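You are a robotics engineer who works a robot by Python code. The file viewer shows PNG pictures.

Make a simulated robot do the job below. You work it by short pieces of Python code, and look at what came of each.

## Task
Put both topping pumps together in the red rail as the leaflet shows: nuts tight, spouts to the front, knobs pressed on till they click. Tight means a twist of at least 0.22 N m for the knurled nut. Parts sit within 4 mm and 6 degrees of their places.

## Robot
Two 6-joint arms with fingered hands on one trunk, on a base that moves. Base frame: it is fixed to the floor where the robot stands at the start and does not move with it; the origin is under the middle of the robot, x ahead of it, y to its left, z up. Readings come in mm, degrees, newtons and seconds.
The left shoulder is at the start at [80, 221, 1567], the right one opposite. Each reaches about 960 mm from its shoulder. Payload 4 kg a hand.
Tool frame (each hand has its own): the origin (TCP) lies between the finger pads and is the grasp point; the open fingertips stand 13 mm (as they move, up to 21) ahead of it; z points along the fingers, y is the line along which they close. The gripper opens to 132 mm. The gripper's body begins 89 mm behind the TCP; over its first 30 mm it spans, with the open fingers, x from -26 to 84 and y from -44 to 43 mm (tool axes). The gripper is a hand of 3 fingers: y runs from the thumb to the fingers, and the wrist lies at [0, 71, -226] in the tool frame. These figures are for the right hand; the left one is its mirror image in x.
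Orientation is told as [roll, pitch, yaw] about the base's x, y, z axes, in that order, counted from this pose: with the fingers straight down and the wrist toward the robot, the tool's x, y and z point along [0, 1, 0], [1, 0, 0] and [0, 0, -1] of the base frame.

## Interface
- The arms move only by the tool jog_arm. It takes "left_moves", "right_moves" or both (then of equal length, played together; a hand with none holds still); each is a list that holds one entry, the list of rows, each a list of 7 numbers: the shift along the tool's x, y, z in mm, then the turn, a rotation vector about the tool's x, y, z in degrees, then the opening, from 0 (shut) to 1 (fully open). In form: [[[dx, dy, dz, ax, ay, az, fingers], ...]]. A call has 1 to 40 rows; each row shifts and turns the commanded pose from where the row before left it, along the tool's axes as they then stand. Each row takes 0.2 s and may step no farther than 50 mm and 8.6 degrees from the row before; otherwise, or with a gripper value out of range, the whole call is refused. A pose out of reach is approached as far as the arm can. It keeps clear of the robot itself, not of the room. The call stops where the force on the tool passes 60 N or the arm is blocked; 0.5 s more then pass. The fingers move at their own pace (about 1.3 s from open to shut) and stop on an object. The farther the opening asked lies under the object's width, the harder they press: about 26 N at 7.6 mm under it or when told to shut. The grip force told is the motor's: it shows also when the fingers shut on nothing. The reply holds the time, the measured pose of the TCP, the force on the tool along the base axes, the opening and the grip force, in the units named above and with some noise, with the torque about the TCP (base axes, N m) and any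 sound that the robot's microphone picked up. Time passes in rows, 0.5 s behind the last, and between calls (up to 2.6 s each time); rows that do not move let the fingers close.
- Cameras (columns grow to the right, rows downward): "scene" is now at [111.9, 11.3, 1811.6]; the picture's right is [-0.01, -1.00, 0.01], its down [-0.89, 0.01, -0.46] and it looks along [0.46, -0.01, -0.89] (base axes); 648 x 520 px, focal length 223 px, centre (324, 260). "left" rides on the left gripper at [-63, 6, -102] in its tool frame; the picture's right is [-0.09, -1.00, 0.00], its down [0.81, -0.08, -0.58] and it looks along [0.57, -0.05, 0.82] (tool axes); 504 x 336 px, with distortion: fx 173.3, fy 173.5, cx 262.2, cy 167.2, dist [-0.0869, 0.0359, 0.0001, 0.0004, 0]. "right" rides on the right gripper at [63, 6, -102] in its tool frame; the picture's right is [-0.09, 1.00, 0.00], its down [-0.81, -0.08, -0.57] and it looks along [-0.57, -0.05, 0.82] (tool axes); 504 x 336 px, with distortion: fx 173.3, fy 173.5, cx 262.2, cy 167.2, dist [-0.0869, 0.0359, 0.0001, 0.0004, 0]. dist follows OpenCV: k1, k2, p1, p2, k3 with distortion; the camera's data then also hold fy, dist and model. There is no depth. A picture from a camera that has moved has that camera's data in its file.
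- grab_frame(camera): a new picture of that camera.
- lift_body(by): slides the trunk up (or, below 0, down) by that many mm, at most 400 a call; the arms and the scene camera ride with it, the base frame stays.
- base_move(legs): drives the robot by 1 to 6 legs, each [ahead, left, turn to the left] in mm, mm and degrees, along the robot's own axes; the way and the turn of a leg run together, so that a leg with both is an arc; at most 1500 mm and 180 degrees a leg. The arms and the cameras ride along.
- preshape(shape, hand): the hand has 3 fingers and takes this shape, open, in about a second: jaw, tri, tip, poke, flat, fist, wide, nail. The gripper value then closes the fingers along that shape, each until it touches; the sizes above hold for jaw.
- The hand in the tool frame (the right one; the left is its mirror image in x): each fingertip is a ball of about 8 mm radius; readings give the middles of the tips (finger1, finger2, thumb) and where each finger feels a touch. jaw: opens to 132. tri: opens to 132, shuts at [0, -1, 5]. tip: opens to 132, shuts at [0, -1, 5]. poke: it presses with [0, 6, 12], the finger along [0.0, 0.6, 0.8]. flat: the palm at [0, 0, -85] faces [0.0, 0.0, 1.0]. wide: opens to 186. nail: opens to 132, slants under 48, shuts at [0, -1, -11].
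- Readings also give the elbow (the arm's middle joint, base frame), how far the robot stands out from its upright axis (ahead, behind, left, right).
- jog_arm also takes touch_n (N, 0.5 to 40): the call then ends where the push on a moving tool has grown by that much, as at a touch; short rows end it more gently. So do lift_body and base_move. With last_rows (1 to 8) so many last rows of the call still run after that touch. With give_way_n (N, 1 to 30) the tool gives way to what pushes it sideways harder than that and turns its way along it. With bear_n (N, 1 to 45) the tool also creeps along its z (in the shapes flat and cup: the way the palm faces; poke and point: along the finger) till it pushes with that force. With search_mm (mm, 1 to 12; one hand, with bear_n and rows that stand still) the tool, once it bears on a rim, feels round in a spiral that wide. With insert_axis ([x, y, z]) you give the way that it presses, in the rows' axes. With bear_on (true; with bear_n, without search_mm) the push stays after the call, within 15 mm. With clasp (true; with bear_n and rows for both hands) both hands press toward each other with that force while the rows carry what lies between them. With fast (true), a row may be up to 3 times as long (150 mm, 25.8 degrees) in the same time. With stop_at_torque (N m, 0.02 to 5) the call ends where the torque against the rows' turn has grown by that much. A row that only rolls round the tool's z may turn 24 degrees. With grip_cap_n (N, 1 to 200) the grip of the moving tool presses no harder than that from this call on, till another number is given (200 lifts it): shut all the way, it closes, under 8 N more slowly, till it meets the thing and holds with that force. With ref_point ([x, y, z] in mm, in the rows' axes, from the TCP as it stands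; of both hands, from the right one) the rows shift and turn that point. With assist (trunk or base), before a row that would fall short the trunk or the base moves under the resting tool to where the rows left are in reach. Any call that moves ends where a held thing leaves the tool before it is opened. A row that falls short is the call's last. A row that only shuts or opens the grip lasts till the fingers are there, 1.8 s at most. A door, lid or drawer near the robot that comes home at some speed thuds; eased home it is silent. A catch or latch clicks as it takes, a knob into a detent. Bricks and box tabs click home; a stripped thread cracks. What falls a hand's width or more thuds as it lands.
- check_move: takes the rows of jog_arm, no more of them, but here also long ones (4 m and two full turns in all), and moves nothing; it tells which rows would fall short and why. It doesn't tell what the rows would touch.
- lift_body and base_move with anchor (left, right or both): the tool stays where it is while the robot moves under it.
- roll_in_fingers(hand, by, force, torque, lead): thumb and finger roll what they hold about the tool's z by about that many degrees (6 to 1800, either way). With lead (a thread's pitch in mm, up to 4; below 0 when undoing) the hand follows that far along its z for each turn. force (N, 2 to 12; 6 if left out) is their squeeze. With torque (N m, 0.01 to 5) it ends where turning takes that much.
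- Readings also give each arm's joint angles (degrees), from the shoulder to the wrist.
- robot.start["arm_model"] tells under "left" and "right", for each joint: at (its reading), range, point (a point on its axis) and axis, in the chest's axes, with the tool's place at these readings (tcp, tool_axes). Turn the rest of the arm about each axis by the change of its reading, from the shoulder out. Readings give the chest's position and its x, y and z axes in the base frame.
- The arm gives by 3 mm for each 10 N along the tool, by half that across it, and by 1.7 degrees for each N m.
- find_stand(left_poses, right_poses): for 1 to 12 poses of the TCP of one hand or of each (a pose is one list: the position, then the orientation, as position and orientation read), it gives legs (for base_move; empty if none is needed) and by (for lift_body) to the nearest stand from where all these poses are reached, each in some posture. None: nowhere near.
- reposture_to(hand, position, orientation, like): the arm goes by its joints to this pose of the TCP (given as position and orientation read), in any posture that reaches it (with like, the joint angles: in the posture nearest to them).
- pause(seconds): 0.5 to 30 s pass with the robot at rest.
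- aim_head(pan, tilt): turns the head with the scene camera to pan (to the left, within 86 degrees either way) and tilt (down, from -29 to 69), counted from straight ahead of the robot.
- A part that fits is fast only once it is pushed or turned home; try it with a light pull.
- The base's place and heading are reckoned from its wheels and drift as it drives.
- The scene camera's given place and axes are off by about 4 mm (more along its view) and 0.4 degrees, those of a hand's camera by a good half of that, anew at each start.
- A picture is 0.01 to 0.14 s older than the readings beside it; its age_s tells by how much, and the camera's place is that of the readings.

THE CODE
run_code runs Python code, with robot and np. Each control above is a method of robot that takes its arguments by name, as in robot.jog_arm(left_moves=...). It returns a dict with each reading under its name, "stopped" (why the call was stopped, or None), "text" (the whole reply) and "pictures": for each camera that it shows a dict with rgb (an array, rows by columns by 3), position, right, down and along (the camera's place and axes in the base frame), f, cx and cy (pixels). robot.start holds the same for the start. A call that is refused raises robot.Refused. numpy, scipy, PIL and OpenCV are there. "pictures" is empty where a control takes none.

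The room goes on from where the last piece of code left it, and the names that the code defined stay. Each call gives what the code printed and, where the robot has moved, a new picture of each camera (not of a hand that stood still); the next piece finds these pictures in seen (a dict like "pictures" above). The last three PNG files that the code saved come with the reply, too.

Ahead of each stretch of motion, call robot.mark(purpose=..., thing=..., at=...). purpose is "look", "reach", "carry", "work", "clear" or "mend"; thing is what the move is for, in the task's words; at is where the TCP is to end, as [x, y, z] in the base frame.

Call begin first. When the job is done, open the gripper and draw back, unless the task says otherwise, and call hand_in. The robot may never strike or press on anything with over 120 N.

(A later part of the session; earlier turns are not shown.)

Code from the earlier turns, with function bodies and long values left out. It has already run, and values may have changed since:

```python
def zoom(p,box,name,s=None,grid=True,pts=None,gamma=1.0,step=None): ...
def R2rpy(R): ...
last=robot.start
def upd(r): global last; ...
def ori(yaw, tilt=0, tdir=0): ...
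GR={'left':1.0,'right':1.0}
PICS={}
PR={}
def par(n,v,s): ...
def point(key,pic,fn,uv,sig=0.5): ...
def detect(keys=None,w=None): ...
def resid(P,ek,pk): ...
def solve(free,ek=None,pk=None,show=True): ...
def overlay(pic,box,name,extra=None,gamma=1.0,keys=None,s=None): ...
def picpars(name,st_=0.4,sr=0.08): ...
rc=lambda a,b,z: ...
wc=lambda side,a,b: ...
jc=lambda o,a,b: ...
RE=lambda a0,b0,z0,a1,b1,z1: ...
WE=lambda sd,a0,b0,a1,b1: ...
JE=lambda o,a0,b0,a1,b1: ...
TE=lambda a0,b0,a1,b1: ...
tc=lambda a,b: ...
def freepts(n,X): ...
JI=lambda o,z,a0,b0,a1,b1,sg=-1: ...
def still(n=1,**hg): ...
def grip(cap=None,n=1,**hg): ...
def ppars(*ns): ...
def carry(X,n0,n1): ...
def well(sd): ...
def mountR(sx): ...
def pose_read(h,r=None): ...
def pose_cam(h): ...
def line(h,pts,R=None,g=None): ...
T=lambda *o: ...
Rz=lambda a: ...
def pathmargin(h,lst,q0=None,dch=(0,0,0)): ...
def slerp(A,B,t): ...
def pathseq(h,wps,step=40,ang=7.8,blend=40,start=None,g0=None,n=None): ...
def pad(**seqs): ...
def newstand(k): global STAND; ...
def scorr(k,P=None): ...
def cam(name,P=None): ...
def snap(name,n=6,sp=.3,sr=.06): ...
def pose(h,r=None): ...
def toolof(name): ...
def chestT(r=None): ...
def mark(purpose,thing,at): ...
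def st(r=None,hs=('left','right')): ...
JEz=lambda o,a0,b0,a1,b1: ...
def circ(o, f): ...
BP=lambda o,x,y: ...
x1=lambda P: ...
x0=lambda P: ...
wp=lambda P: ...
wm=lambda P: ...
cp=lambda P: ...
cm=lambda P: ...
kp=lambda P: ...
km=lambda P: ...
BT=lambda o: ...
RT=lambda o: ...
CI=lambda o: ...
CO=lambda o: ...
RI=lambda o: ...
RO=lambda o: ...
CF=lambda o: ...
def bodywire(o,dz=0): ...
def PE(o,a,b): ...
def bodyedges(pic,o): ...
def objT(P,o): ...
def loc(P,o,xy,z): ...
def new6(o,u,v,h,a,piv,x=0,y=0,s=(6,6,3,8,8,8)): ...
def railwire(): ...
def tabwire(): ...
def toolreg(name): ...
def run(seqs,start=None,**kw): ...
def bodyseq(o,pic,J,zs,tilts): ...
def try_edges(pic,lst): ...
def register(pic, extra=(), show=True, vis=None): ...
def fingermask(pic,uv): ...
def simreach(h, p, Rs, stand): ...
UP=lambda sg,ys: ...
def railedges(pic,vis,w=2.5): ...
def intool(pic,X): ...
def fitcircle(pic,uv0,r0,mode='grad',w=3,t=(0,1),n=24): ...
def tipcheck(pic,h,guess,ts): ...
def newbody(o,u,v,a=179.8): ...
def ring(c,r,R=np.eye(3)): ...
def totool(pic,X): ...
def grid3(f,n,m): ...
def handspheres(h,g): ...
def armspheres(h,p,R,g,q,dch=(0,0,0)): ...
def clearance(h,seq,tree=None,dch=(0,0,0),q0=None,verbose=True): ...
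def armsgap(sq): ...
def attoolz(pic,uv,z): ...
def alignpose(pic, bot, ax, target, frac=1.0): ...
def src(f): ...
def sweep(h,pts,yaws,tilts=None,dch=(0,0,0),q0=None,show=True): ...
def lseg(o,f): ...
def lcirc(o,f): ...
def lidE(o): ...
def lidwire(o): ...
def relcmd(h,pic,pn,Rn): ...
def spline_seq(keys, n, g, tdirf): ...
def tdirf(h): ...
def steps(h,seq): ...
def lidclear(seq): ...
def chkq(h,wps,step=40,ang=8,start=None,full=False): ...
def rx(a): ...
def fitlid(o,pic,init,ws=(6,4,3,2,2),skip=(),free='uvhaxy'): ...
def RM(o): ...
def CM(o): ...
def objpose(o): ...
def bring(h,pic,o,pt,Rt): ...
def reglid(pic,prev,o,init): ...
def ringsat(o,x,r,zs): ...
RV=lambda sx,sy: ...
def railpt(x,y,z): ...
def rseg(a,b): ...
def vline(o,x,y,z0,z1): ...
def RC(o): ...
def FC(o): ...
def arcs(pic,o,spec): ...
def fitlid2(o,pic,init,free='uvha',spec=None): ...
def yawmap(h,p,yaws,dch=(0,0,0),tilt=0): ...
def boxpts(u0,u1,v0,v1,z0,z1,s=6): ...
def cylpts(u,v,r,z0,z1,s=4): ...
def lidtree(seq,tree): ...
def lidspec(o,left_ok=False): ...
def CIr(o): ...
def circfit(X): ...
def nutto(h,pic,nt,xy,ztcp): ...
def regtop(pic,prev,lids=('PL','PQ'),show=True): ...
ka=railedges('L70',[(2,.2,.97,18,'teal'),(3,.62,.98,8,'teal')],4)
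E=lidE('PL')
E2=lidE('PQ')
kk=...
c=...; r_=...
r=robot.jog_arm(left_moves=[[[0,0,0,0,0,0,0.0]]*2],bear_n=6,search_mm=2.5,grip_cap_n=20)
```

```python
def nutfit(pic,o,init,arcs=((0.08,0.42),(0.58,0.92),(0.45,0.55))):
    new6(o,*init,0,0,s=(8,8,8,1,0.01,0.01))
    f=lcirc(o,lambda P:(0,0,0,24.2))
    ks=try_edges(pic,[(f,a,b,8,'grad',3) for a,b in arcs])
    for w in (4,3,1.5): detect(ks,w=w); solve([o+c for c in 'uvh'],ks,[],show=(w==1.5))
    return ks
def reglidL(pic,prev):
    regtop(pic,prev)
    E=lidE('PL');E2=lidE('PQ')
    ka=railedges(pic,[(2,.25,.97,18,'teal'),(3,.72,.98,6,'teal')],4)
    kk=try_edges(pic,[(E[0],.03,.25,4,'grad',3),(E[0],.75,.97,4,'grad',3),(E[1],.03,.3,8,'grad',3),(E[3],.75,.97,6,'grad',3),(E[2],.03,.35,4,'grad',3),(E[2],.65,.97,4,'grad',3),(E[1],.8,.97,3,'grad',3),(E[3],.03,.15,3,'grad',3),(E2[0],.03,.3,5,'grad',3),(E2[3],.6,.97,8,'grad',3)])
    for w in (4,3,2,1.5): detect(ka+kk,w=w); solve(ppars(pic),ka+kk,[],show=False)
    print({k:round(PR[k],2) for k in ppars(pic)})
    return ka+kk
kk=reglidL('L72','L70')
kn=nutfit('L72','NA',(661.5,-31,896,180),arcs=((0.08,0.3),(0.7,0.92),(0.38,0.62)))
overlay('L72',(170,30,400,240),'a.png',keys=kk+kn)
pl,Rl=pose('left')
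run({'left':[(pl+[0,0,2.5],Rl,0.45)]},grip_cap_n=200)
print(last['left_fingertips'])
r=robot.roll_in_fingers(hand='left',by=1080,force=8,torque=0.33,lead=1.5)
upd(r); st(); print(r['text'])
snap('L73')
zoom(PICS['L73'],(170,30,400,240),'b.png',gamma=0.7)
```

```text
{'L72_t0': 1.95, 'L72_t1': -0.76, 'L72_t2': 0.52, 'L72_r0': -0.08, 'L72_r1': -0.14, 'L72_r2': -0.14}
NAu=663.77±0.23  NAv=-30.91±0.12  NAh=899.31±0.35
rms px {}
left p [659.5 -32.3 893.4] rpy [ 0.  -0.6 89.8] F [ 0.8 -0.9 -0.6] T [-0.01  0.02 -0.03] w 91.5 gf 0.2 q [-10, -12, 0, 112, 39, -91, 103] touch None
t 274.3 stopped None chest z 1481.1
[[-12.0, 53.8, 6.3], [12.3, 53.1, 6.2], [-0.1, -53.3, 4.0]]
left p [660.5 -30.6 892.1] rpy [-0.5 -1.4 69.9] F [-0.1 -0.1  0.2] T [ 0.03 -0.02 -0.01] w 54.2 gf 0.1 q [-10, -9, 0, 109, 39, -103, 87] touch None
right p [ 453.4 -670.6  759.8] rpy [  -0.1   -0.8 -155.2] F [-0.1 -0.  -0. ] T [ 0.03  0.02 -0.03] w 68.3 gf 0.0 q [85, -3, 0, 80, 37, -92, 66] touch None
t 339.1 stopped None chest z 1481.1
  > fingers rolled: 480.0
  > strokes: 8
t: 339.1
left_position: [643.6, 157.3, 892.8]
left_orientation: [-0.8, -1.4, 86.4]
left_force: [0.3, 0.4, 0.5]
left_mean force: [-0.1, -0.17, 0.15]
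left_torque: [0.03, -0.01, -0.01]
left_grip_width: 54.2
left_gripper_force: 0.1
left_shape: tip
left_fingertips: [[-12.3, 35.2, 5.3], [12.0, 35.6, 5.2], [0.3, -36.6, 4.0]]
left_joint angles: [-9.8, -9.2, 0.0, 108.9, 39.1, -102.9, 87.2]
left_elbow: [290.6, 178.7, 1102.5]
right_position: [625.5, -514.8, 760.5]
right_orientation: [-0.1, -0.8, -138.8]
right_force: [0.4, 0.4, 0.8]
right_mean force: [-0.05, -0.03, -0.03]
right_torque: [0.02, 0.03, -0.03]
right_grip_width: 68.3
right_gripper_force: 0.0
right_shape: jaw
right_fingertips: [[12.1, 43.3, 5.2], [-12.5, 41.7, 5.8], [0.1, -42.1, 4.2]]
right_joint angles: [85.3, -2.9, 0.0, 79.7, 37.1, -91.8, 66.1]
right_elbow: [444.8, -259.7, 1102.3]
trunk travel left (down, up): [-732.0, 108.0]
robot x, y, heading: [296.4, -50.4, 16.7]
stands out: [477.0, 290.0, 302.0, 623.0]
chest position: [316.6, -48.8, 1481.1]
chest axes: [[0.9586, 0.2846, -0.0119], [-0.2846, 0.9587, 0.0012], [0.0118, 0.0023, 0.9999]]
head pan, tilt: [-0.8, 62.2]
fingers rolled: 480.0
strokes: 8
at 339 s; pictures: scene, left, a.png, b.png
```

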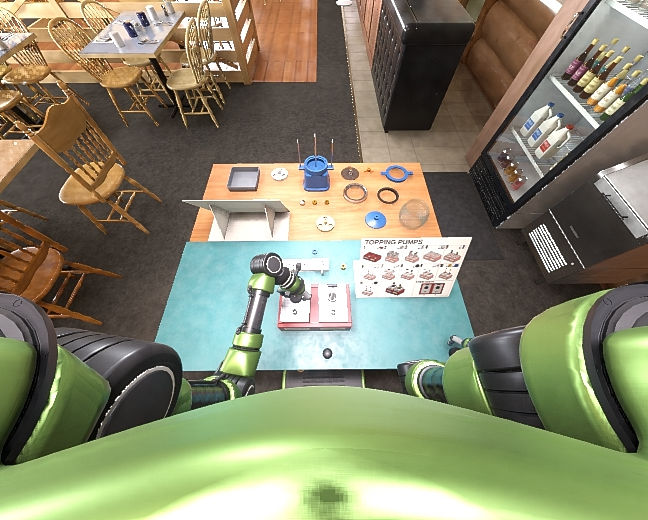

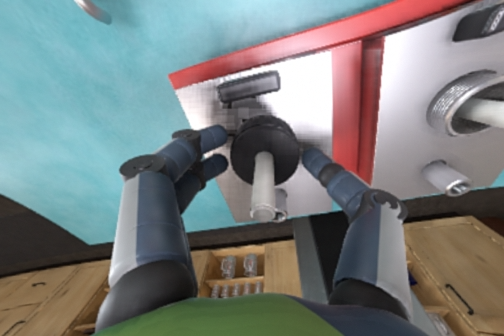

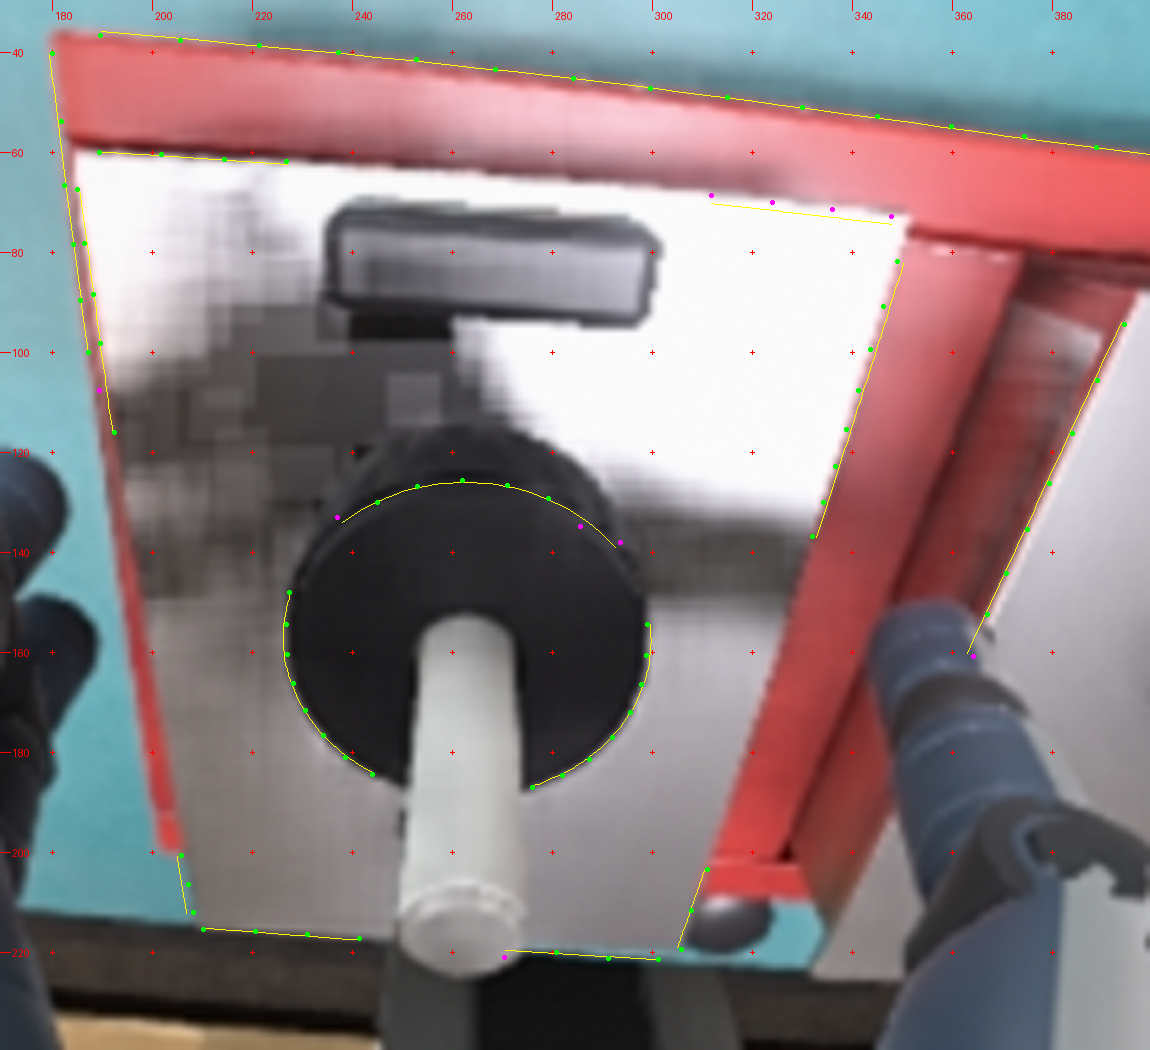

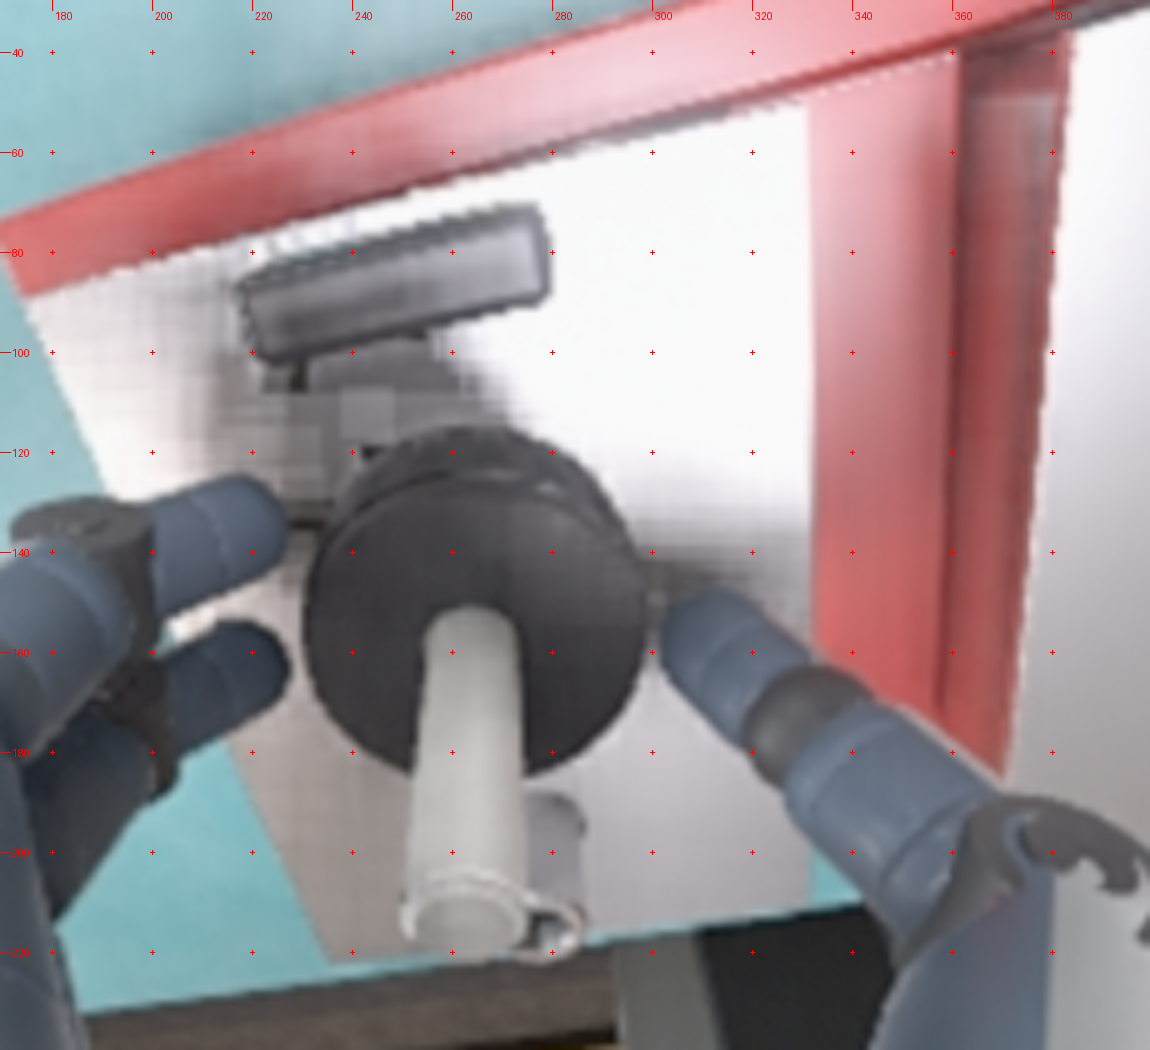

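```python
def lidnut(pic,prev,o='PL',onut='NB',side='L'):
    regtop(pic,prev)
    return
regtop('L73','L72')
E=lidE('PL');E2=lidE('PQ')
ka=railedges('L73',[(2,.35,.97,18,'teal'),(3,.93,.99,3,'teal')],4)
kk=try_edges('L73',[(E[0],.03,.25,4,'grad',3),(E[0],.75,.97,4,'grad',3),(E[1],.03,.45,8,'grad',3),(E[3],.78,.97,6,'grad',3),(E[2],.03,.25,4,'grad',3),(E[2],.72,.97,4,'grad',3),(E[1],.8,.97,3,'grad',3),(E[3],.03,.25,5,'grad',3)])
k2=try_edges('L73',[(E2[3],.45,.97,10,'grad',3)])
for w in (4,3,2,1.5): detect(ka+kk+k2,w=w); solve(ppars('L73')+['PLu','PLv','PLa'],ka+kk+k2,[],show=(w==1.5))
print({k:round(PR[k],2) for k in ppars('L73')})
kn=nutfit('L73','NB',(662.5,-31,896,160),arcs=((0.08,0.3),(0.7,0.92),(0.38,0.62)))
overlay('L73',(160,20,400,240),'a.png',keys=ka+kk+kn+k2)
print('nut in tool',intool('L73',np.array([PR['NBu'],PR['NBv'],PR['NBh']])), intool('L72',np.array([PR['NAu'],PR['NAv'],PR['NAh']])))
for pic,pts in (('L71',[(227.6,155),(298.2,155)]),('L72',[(227.2,156),(299,157)]),('L73',[(230.3,155),(299.3,154)]),('L69',[(227.2,156),(297,156)])):
    w=np.linalg.norm(attoolz(pic,pts[0],-3)-attoolz(pic,pts[1],-3)); print(pic,w,'z in tool',-102+99*48.2/w, 'world',toolreg(pic)[0][2]-(-102+99*48.2/w))
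```

```text
PLu=662.26±0.16  PLv=-29.66±0.19  PLa=177.63±0.13
rms px {'L73_3x': 0.61, 'L73_6x': 0.63, 'L73_8x': 0.76}
{'L73_t0': 1.77, 'L73_t1': 0.72, 'L73_t2': 1.72, 'L73_r0': 0.07, 'L73_r1': -0.11, 'L73_r2': -0.01}
NBu=661.94±0.23  NBv=-29.99±0.13  NBh=896.64±0.37
rms px {}
nut in tool [[ 0.37 -0.35 -2.88]] [[-1.29  0.66 -8.04]]
L71 48.08421618111493 z in tool -2.7616141224711583 world 894.921599215317
L72 49.1888818677238 z in tool -4.990273028932066 world 896.2528756364745
L73 46.89753351815049 z in tool -0.2505125103605508 world 894.0242416810607
L69 47.717389433859786 z in tool -1.9987204535967749 world 984.4811857587673
at 339 s; pictures: a.png
```

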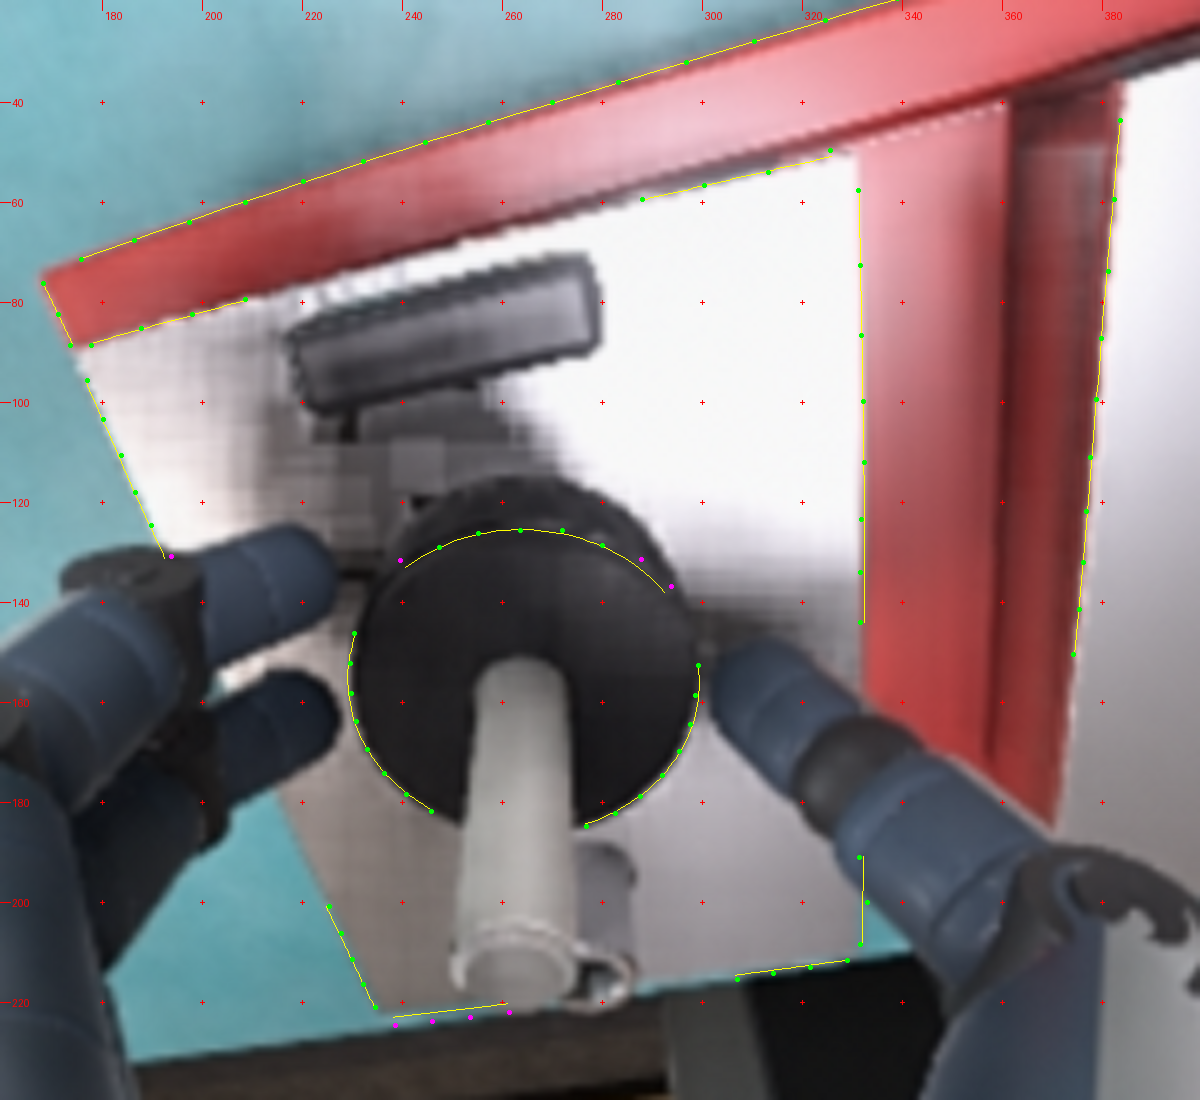

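```python
def rollrows(h,deg,step,g):
    n=int(np.ceil(abs(deg)/step)); return [[0,0,0,0,0,deg/n,g]]*n
def jog(h,rows,**kw):
    r=robot.jog_arm(**{h+'_moves':[rows]},**kw); upd(r); GR[h]=rows[-1][6]; return r
def yawof(h): return R2rpy(pose(h)[1])[2]
def tz(r,h): return r[h+'_torque'][2]
mark('work','knurled nut (left pump)',(660.5,-30.6,890))
pl,Rl=pose('left')
run({'left':[(pl+[0,-0.4,-1.8],ori(yawof('left')+6),0.44)]})
YA,YB=140,58
for i in range(8):
    y=yawof('left')
    jog('left',rollrows('left',-(YA-y),22,0.44)+[[0,0,0,0,0,0,0.0]],grip_cap_n=9)
    w=last['left_grip_width']
    r=jog('left',rollrows('left',yawof('left')-YB,14,0.0),stop_at_torque=0.13)
    print(i,'t',r['t'],'w',w,'yaw',round(yawof('left'),1),'p',pose('left')[0].round(1),'F',r['left_force'],'Tz',tz(r,'left'),r['stopped'],[l for l in r['text'].split('\n') if 'sound' in l or 'heard' in l])
    if r['stopped']: break
    if i<7: jog('left',[[0,0,0.3,0,0,0,0.44]])
snap('L74')
zoom(PICS['L74'],(160,20,400,240),'a.png',gamma=0.7)
```

```text
left p [660.1 -30.7 891.5] rpy [ 0.3  0.2 75.7] F [-0.7 -0.1  0.4] T [-0.01 -0.01  0.  ] w 57.5 gf 0.1 q [-9, -10, 0, 109, 41, -100, 91] touch None
t 339.7 stopped None chest z 1481.1
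0 t 344.4 w 43.6 yaw 58.3 p [659.6 -30.3 891.9] F [-0.6, -1.0, -0.4] Tz 0.02 None []
1 t 350.6 w 44.2 yaw 58.2 p [660.3 -31.1 891.2] F [-0.6, -0.6, 0.5] Tz 0.02 None []
2 t 356.9 w 42.7 yaw 58.2 p [661.3 -30.5 889.5] F [-0.2, -1.0, 0.0] Tz 0.04 None []
3 t 363.8 w 42.1 yaw 57.8 p [660.2 -31.8 890.3] F [-1.3, 1.2, 0.1] Tz 0.0 None []
4 t 370.3 w 43.0 yaw 58.2 p [660.3 -31.6 891.1] F [-1.3, -2.1, 0.9] Tz 0.0 None []
5 t 377.0 w 43.5 yaw 58.2 p [660.6 -31.8 889.1] F [-0.3, -0.6, -0.7] Tz 0.04 None []
6 t 383.2 w 43.2 yaw 58.3 p [659.7 -32.1 890.1] F [-0.6, 1.1, 0.0] Tz 0.07 None []
7 t 388.2 w 43.3 yaw 83.2 p [661.6 -30.4 890.2] F [1.2, 1.3, 0.3] Tz -0.14 stopped in row 6 (left hand): the torque grew by the amount asked; the commanded pose is now the measured one []
at 388 s; pictures: scene, left, a.png
```

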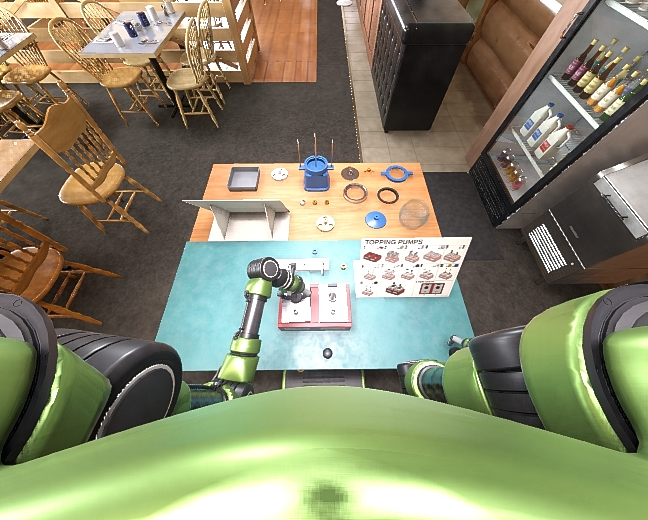

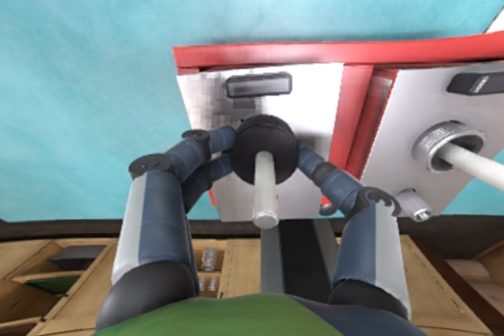

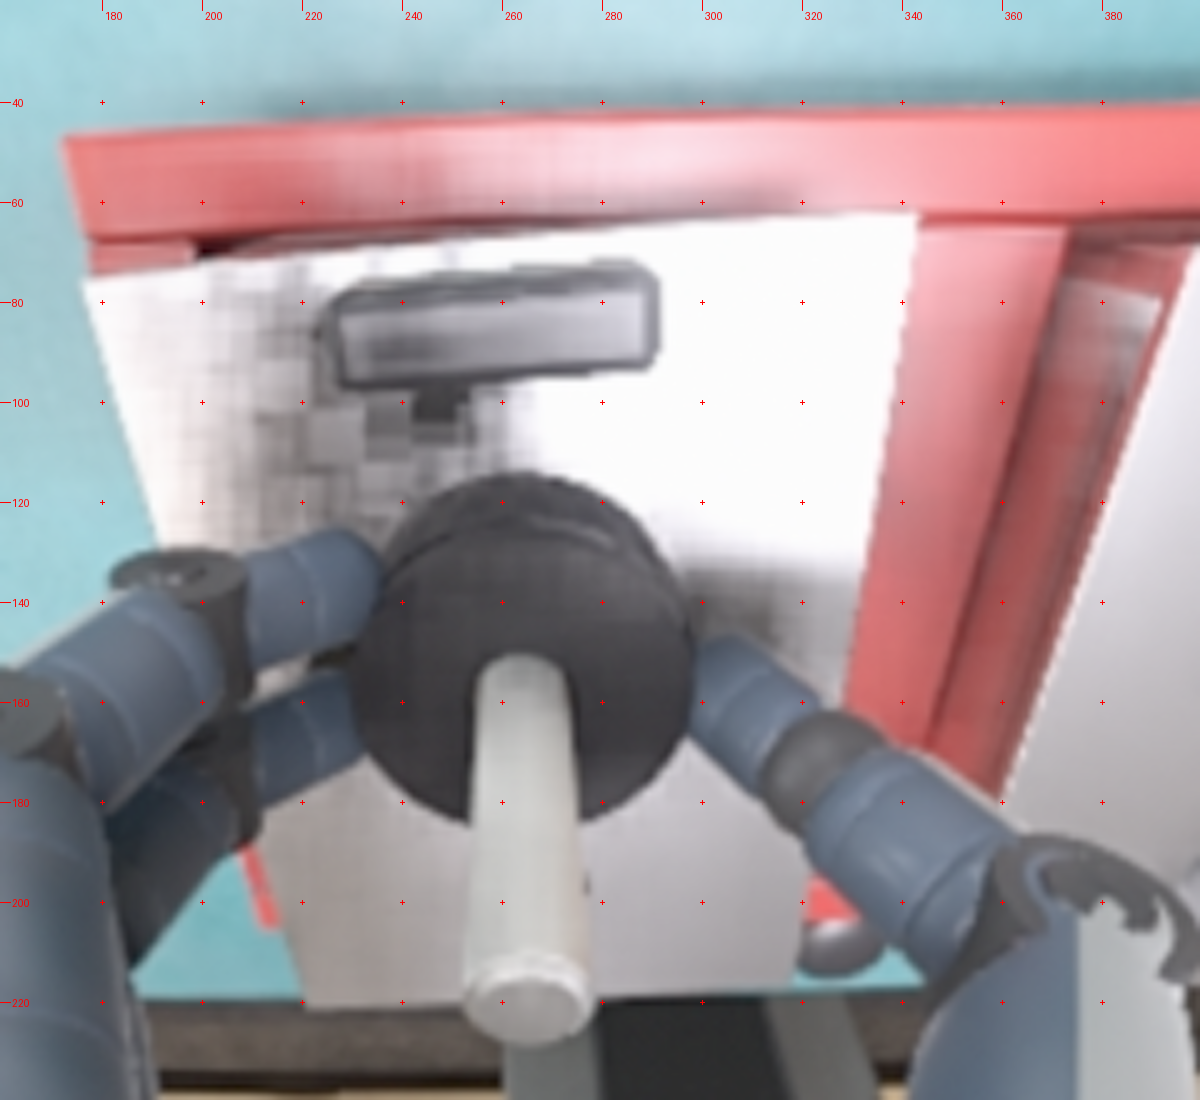

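```python
r=jog('left',[[0,0,0,0,0,2,0.0],[0,0,0,0,0,2,0.0],[0,0,0,0,0,0,0.0],[0,0,0,0,0,0,0.0]],grip_cap_n=26)
print('yaw',round(yawof('left'),1),'Tz',tz(r,'left'),r['left_force'],r['left_gripper_force'])
r=jog('left',[[0,0,0,0,0,1.0,0.0]]*24,stop_at_torque=0.27)
print('yaw',round(yawof('left'),1),'Tz',tz(r,'left'),r['left_force'],r['stopped'],[l for l in r['text'].split('\n') if 'sound' in l or 'heard' in l])
snap('L75')
zoom(PICS['L75'],(160,20,400,240),'a.png',gamma=0.7)
```

```text
yaw 79.8 Tz 0.02 [-0.9, -0.3, 0.6] 26.2
yaw 75.1 Tz 0.24 [-0.2, -2.9, -0.1] stopped in row 7 (left hand): the torque grew by the amount asked; the commanded pose is now the measured one []
at 394 s; pictures: scene, left, a.png
```

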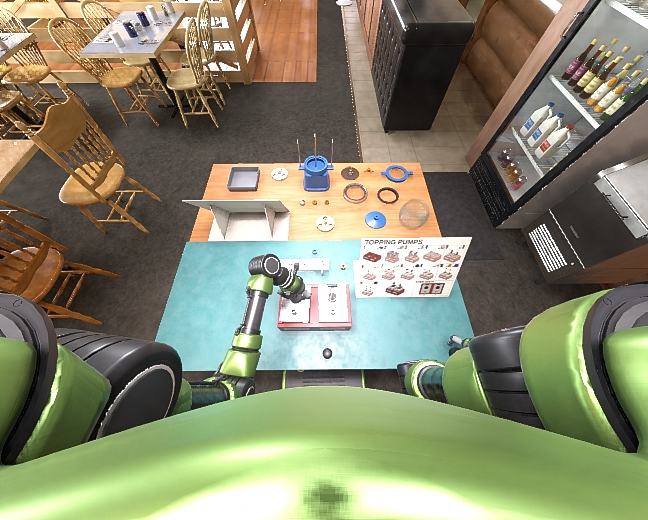

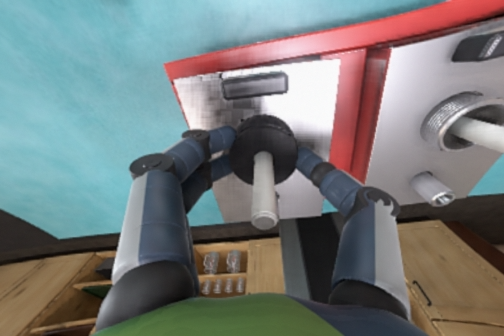

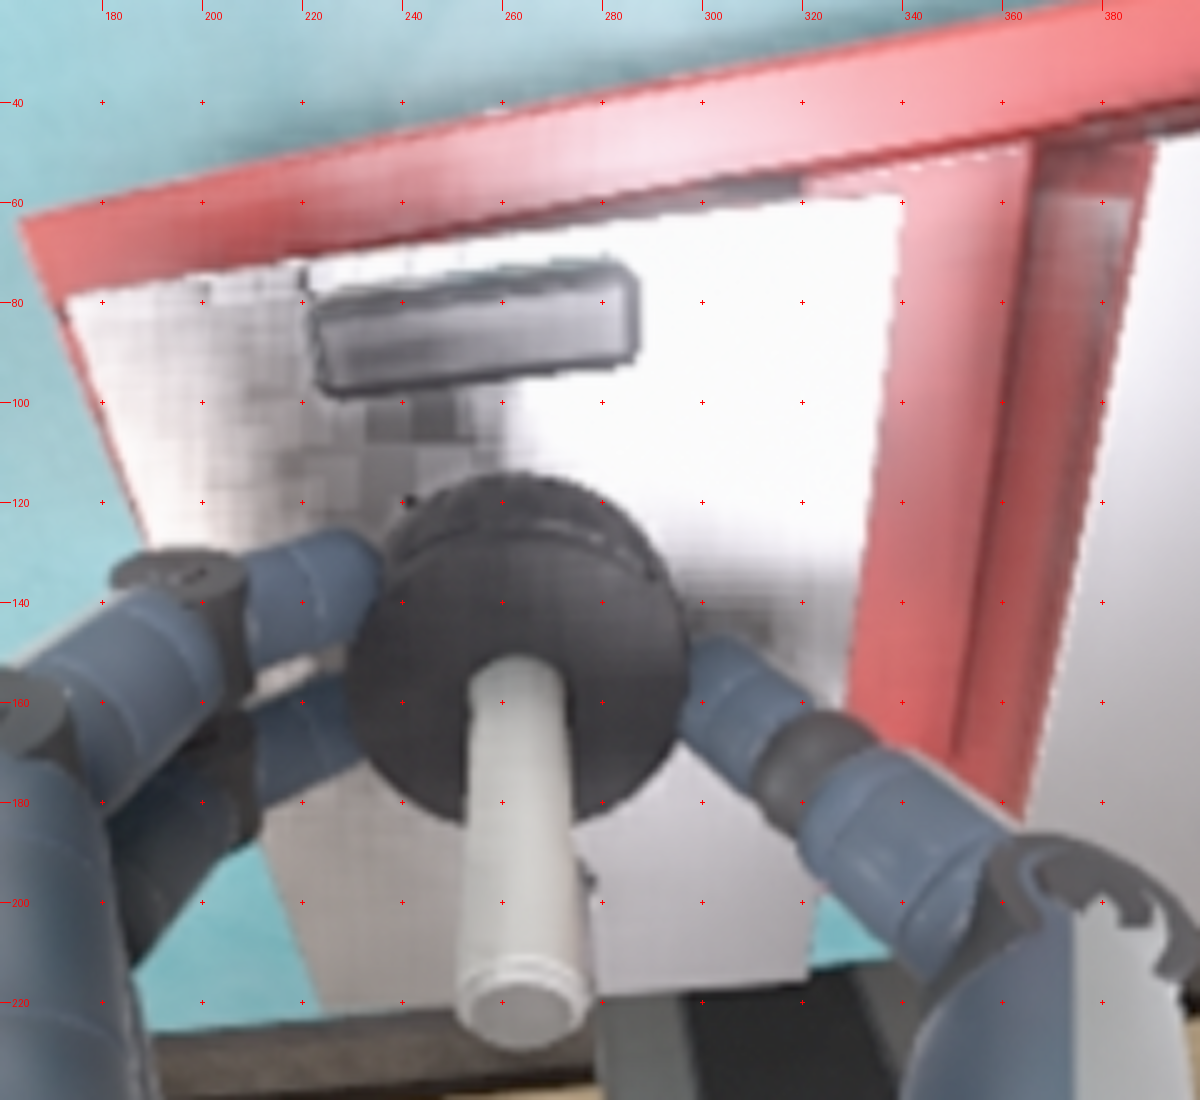

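```python
for i in range(4):
    r=jog('left',[[0,0,0,0,0,0.8,0.0],[0,0,0,0,0,0,0.0],[0,0,0,0,0,0,0.0]])
    print('yaw',round(yawof('left'),1),'Tz',tz(r,'left'),r['left_force'],[l for l in r['text'].split('\n') if 'sound' in l or 'heard' in l or 'mean' in l])
    if tz(r,'left')>=0.34: break
snap('L76')
def fitL(pic,prev,show=True,e2=True):
    regtop(pic,prev)
    E=lidE('PL');E2=lidE('PQ')
    ka=railedges(pic,[(2,.35,.97,18,'teal'),(3,.93,.99,3,'teal')],4)
    kk=try_edges(pic,[(E[0],.03,.25,4,'grad',3),(E[0],.75,.97,4,'grad',3),(E[1],.03,.35,8,'grad',3),(E[3],.78,.97,6,'grad',3),(E[2],.03,.25,4,'grad',3),(E[2],.72,.97,4,'grad',3),(E[1],.8,.97,3,'grad',3),(E[3],.03,.2,5,'grad',3)])
    k2=try_edges(pic,[(E2[3],.45,.97,10,'grad',3)])
    for w in (4,3): detect(ka+k2,w=w); solve(ppars(pic),ka+k2,[],show=False)
    for k in ('PLu','PLv','PLa'): par(k,PR[k],5)
    for w in (6,4,3,2,1.5): detect(kk,w=w); solve(['PLu','PLv','PLa'],kk,[],show=False)
    solve(ppars(pic)+['PLu','PLv','PLa'],ka+kk+k2,[],show=show)
    print({k:round(PR[k],2) for k in ppars(pic)})
    return ka+kk+k2
PR['PLa']=176.7
kk=fitL('L76','L73')
overlay('L76',(150,20,400,240),'a.png',keys=kk)
zoom(PICS['L76'],(220,105,310,195),'b.png',gamma=0.7)
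```

```text
yaw 74.5 Tz 0.34 [1.8, -2.5, 0.6] ['left_mean force: [1.25, -2.27, -0.37]', 'right_mean force: [0.28, 0.36, 0.26]']
PLu=661.99±0.15  PLv=-29.85±0.18  PLa=176.34±0.11
rms px {}
{'L76_t0': 0.71, 'L76_t1': 1.86, 'L76_t2': 1.73, 'L76_r0': 0.05, 'L76_r1': -0.06, 'L76_r2': 0.07}
at 395 s; pictures: scene, a.png, b.png
```

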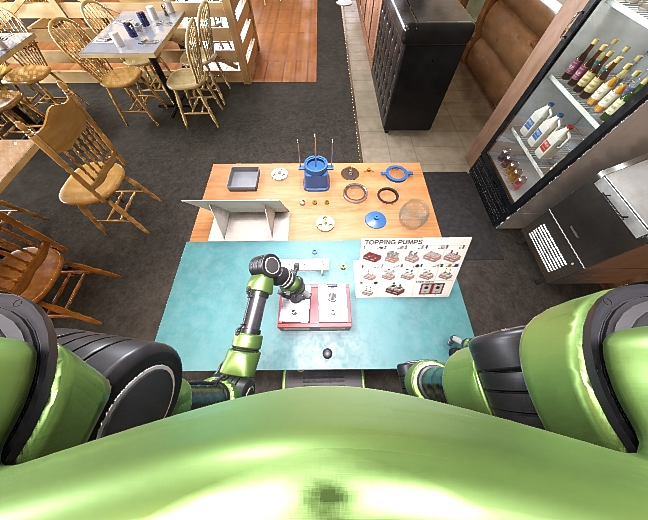

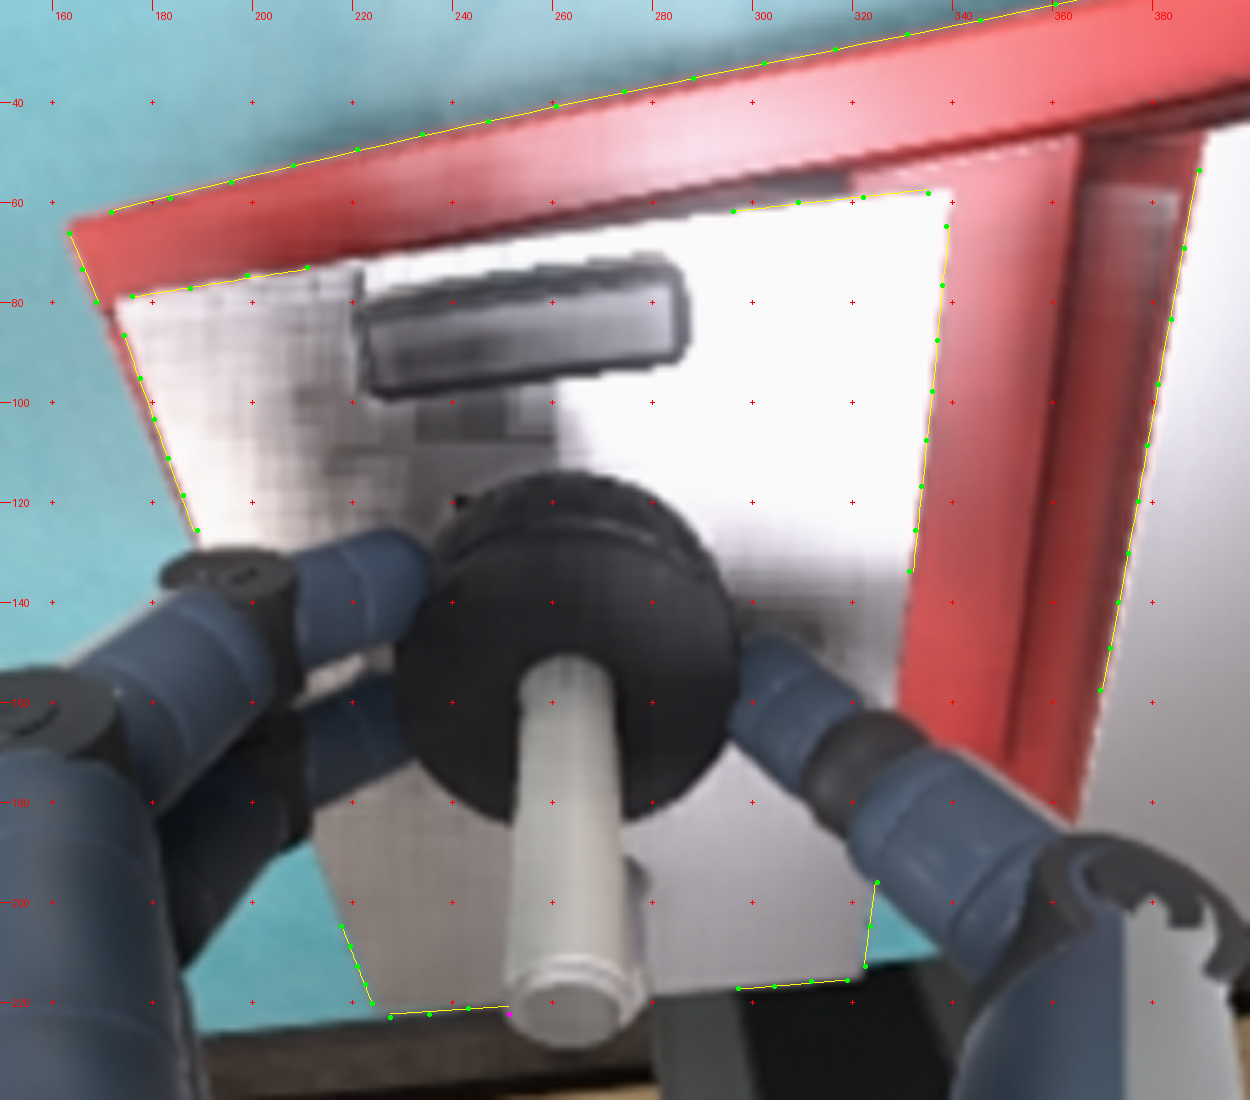

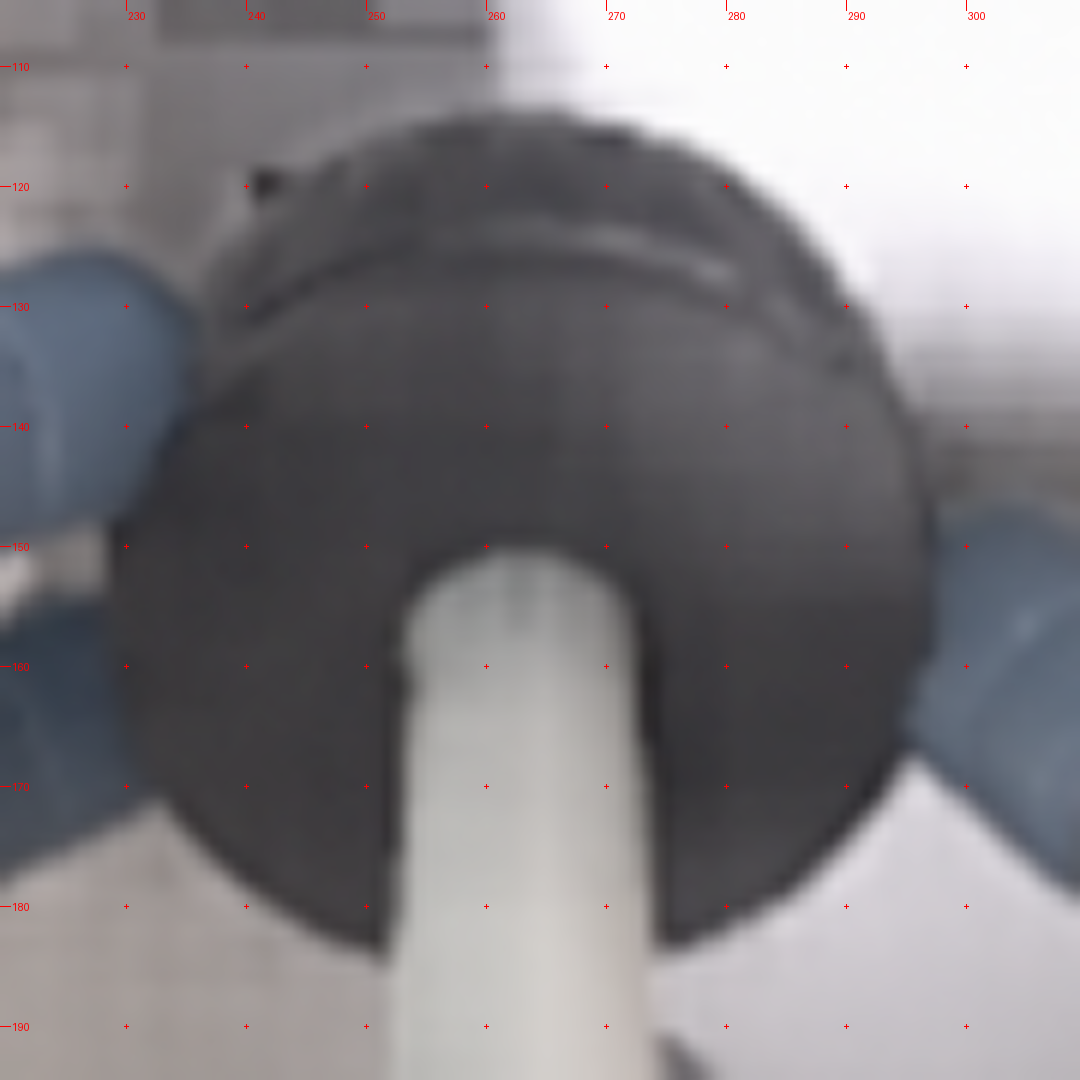

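```python
r=jog('left',[[0,0,0,0,0,-1.5,0.0]]*3+[[0,0,0,0,0,0,0.0]]*2)
print('yaw',round(yawof('left'),1),'Tz',tz(r,'left'),r['left_force'])
snap('L77')
PR['PLa']=179
kk=fitL('L77','L76')
overlay('L77',(150,20,400,240),'a.png',keys=kk)
```

```text
yaw 78.2 Tz -0.07 [1.7, 1.6, 0.2]
PLu=661.91±0.15  PLv=-28.37±0.19  PLa=178.19±0.11
rms px {'L77_1x': 0.53}
{'L77_t0': 1.17, 'L77_t1': 1.64, 'L77_t2': 2.36, 'L77_r0': -0.1, 'L77_r1': -0.06, 'L77_r2': 0.03}
at 397 s; pictures: scene, left, a.png
```

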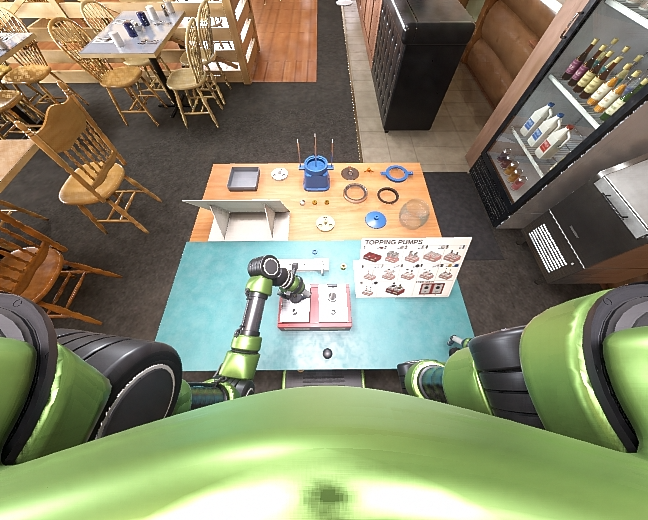

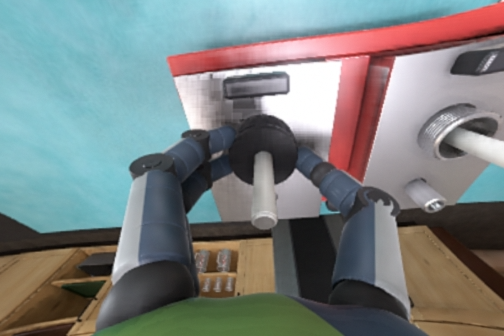

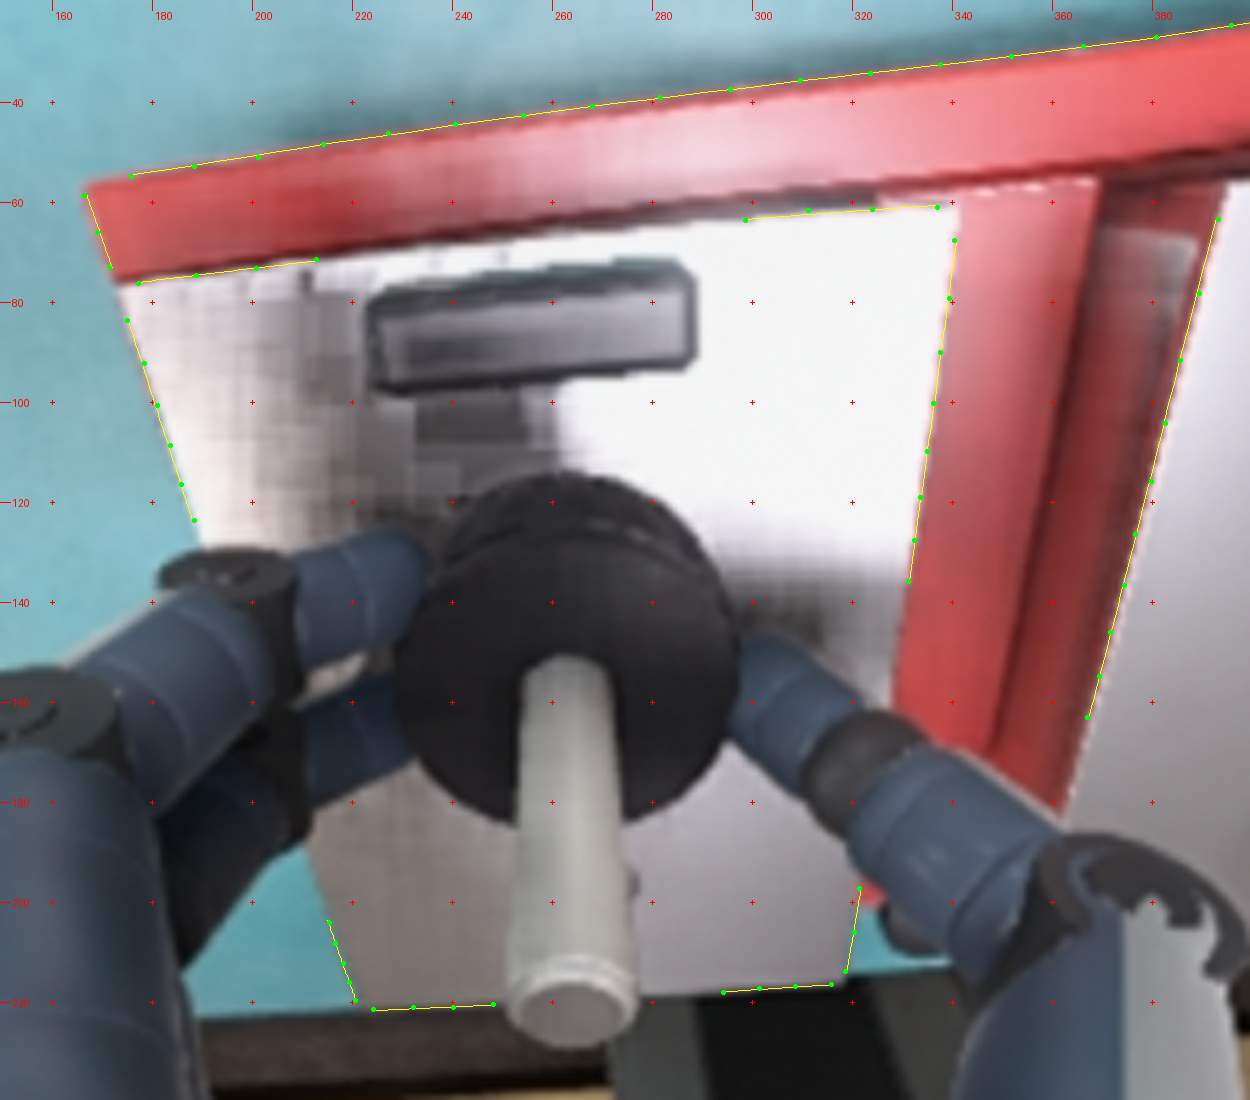

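```python
import inspect
st()
```

```text
left p [660.8 -30.9 887.9] rpy [ 0.2  0.4 78.2] F [1.1 0.5 0. ] T [ 0.12 -0.04 -0.07] w 42.1 gf 25.6 q [-8, -10, 0, 109, 41, -98, 93] touch [[-8.6, 24.7, 5.7], [8.7, 25.0, 5.4], [1.0, -23.5, 3.7]]
right p [ 453.1 -670.   760.2] rpy [  -0.1   -0.9 -155.2] F [0.2 0.1 0.2] T [ 0.    0.   -0.02] w 68.3 gf 0.1 q [85, -3, 0, 80, 37, -92, 66] touch None
t 397.3 stopped None chest z 1481.5
at 397 s; pictures: none, as the robot has not moved
```

```python
import time
snap('S78');snap('L78');snap('R78')
zoom(PICS['S78'],(0,0,648,520),'a.png',s=2,grid=False)
zoom(PICS['L78'],(0,0,504,336),'b.png',s=3,grid=False)
zoom(PICS['R78'],(0,0,504,336),'c.png',s=3,grid=False)
print(last['text'])
```

```text
t: 397.3
left_position: [643.3, 157.4, 888.8]
left_orientation: [0.1, 0.3, 94.8]
left_force: [1.7, 1.6, 0.2]
left_mean force: [0.91, 0.76, 0.05]
left_torque: [0.13, 0.0, -0.07]
left_grip_width: 42.1
left_gripper_force: 25.6
left_shape: tip
left_fingertips: [[-12.6, 28.0, 4.7], [12.1, 28.8, 5.5], [0.1, -29.5, 2.9]]
left_touch: [[-8.6, 24.7, 5.7], [8.7, 25.0, 5.4], [1.0, -23.5, 3.7]]
left_joint angles: [-8.5, -10.3, 0.0, 108.9, 40.7, -98.2, 92.8]
left_elbow: [284.7, 178.3, 1105.8]
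right_position: [625.6, -514.3, 760.7]
right_orientation: [-0.1, -0.8, -138.8]
right_force: [-1.4, 0.4, -0.5]
right_mean force: [0.17, 0.11, 0.17]
right_torque: [0.0, 0.0, -0.02]
right_grip_width: 68.3
right_gripper_force: 0.1
right_shape: jaw
right_fingertips: [[12.1, 43.3, 5.2], [-12.5, 41.7, 5.8], [0.1, -42.1, 4.2]]
right_joint angles: [85.3, -2.9, 0.0, 79.7, 37.1, -91.8, 66.1]
right_elbow: [444.1, -258.2, 1101.2]
left joints allow a turn about the tool's z of: [20.0, -70.0]
trunk travel left (down, up): [-732.0, 108.0]
robot x, y, heading: [296.4, -50.4, 16.7]
stands out: [480.0, 290.0, 301.0, 623.0]
chest position: [317.4, -48.6, 1481.5]
chest axes: [[0.9586, 0.2846, -0.0122], [-0.2846, 0.9586, 0.001], [0.012, 0.0025, 0.9999]]
head pan, tilt: [-0.8, 62.2]
at 397 s; pictures: a.png, b.png, c.png
```

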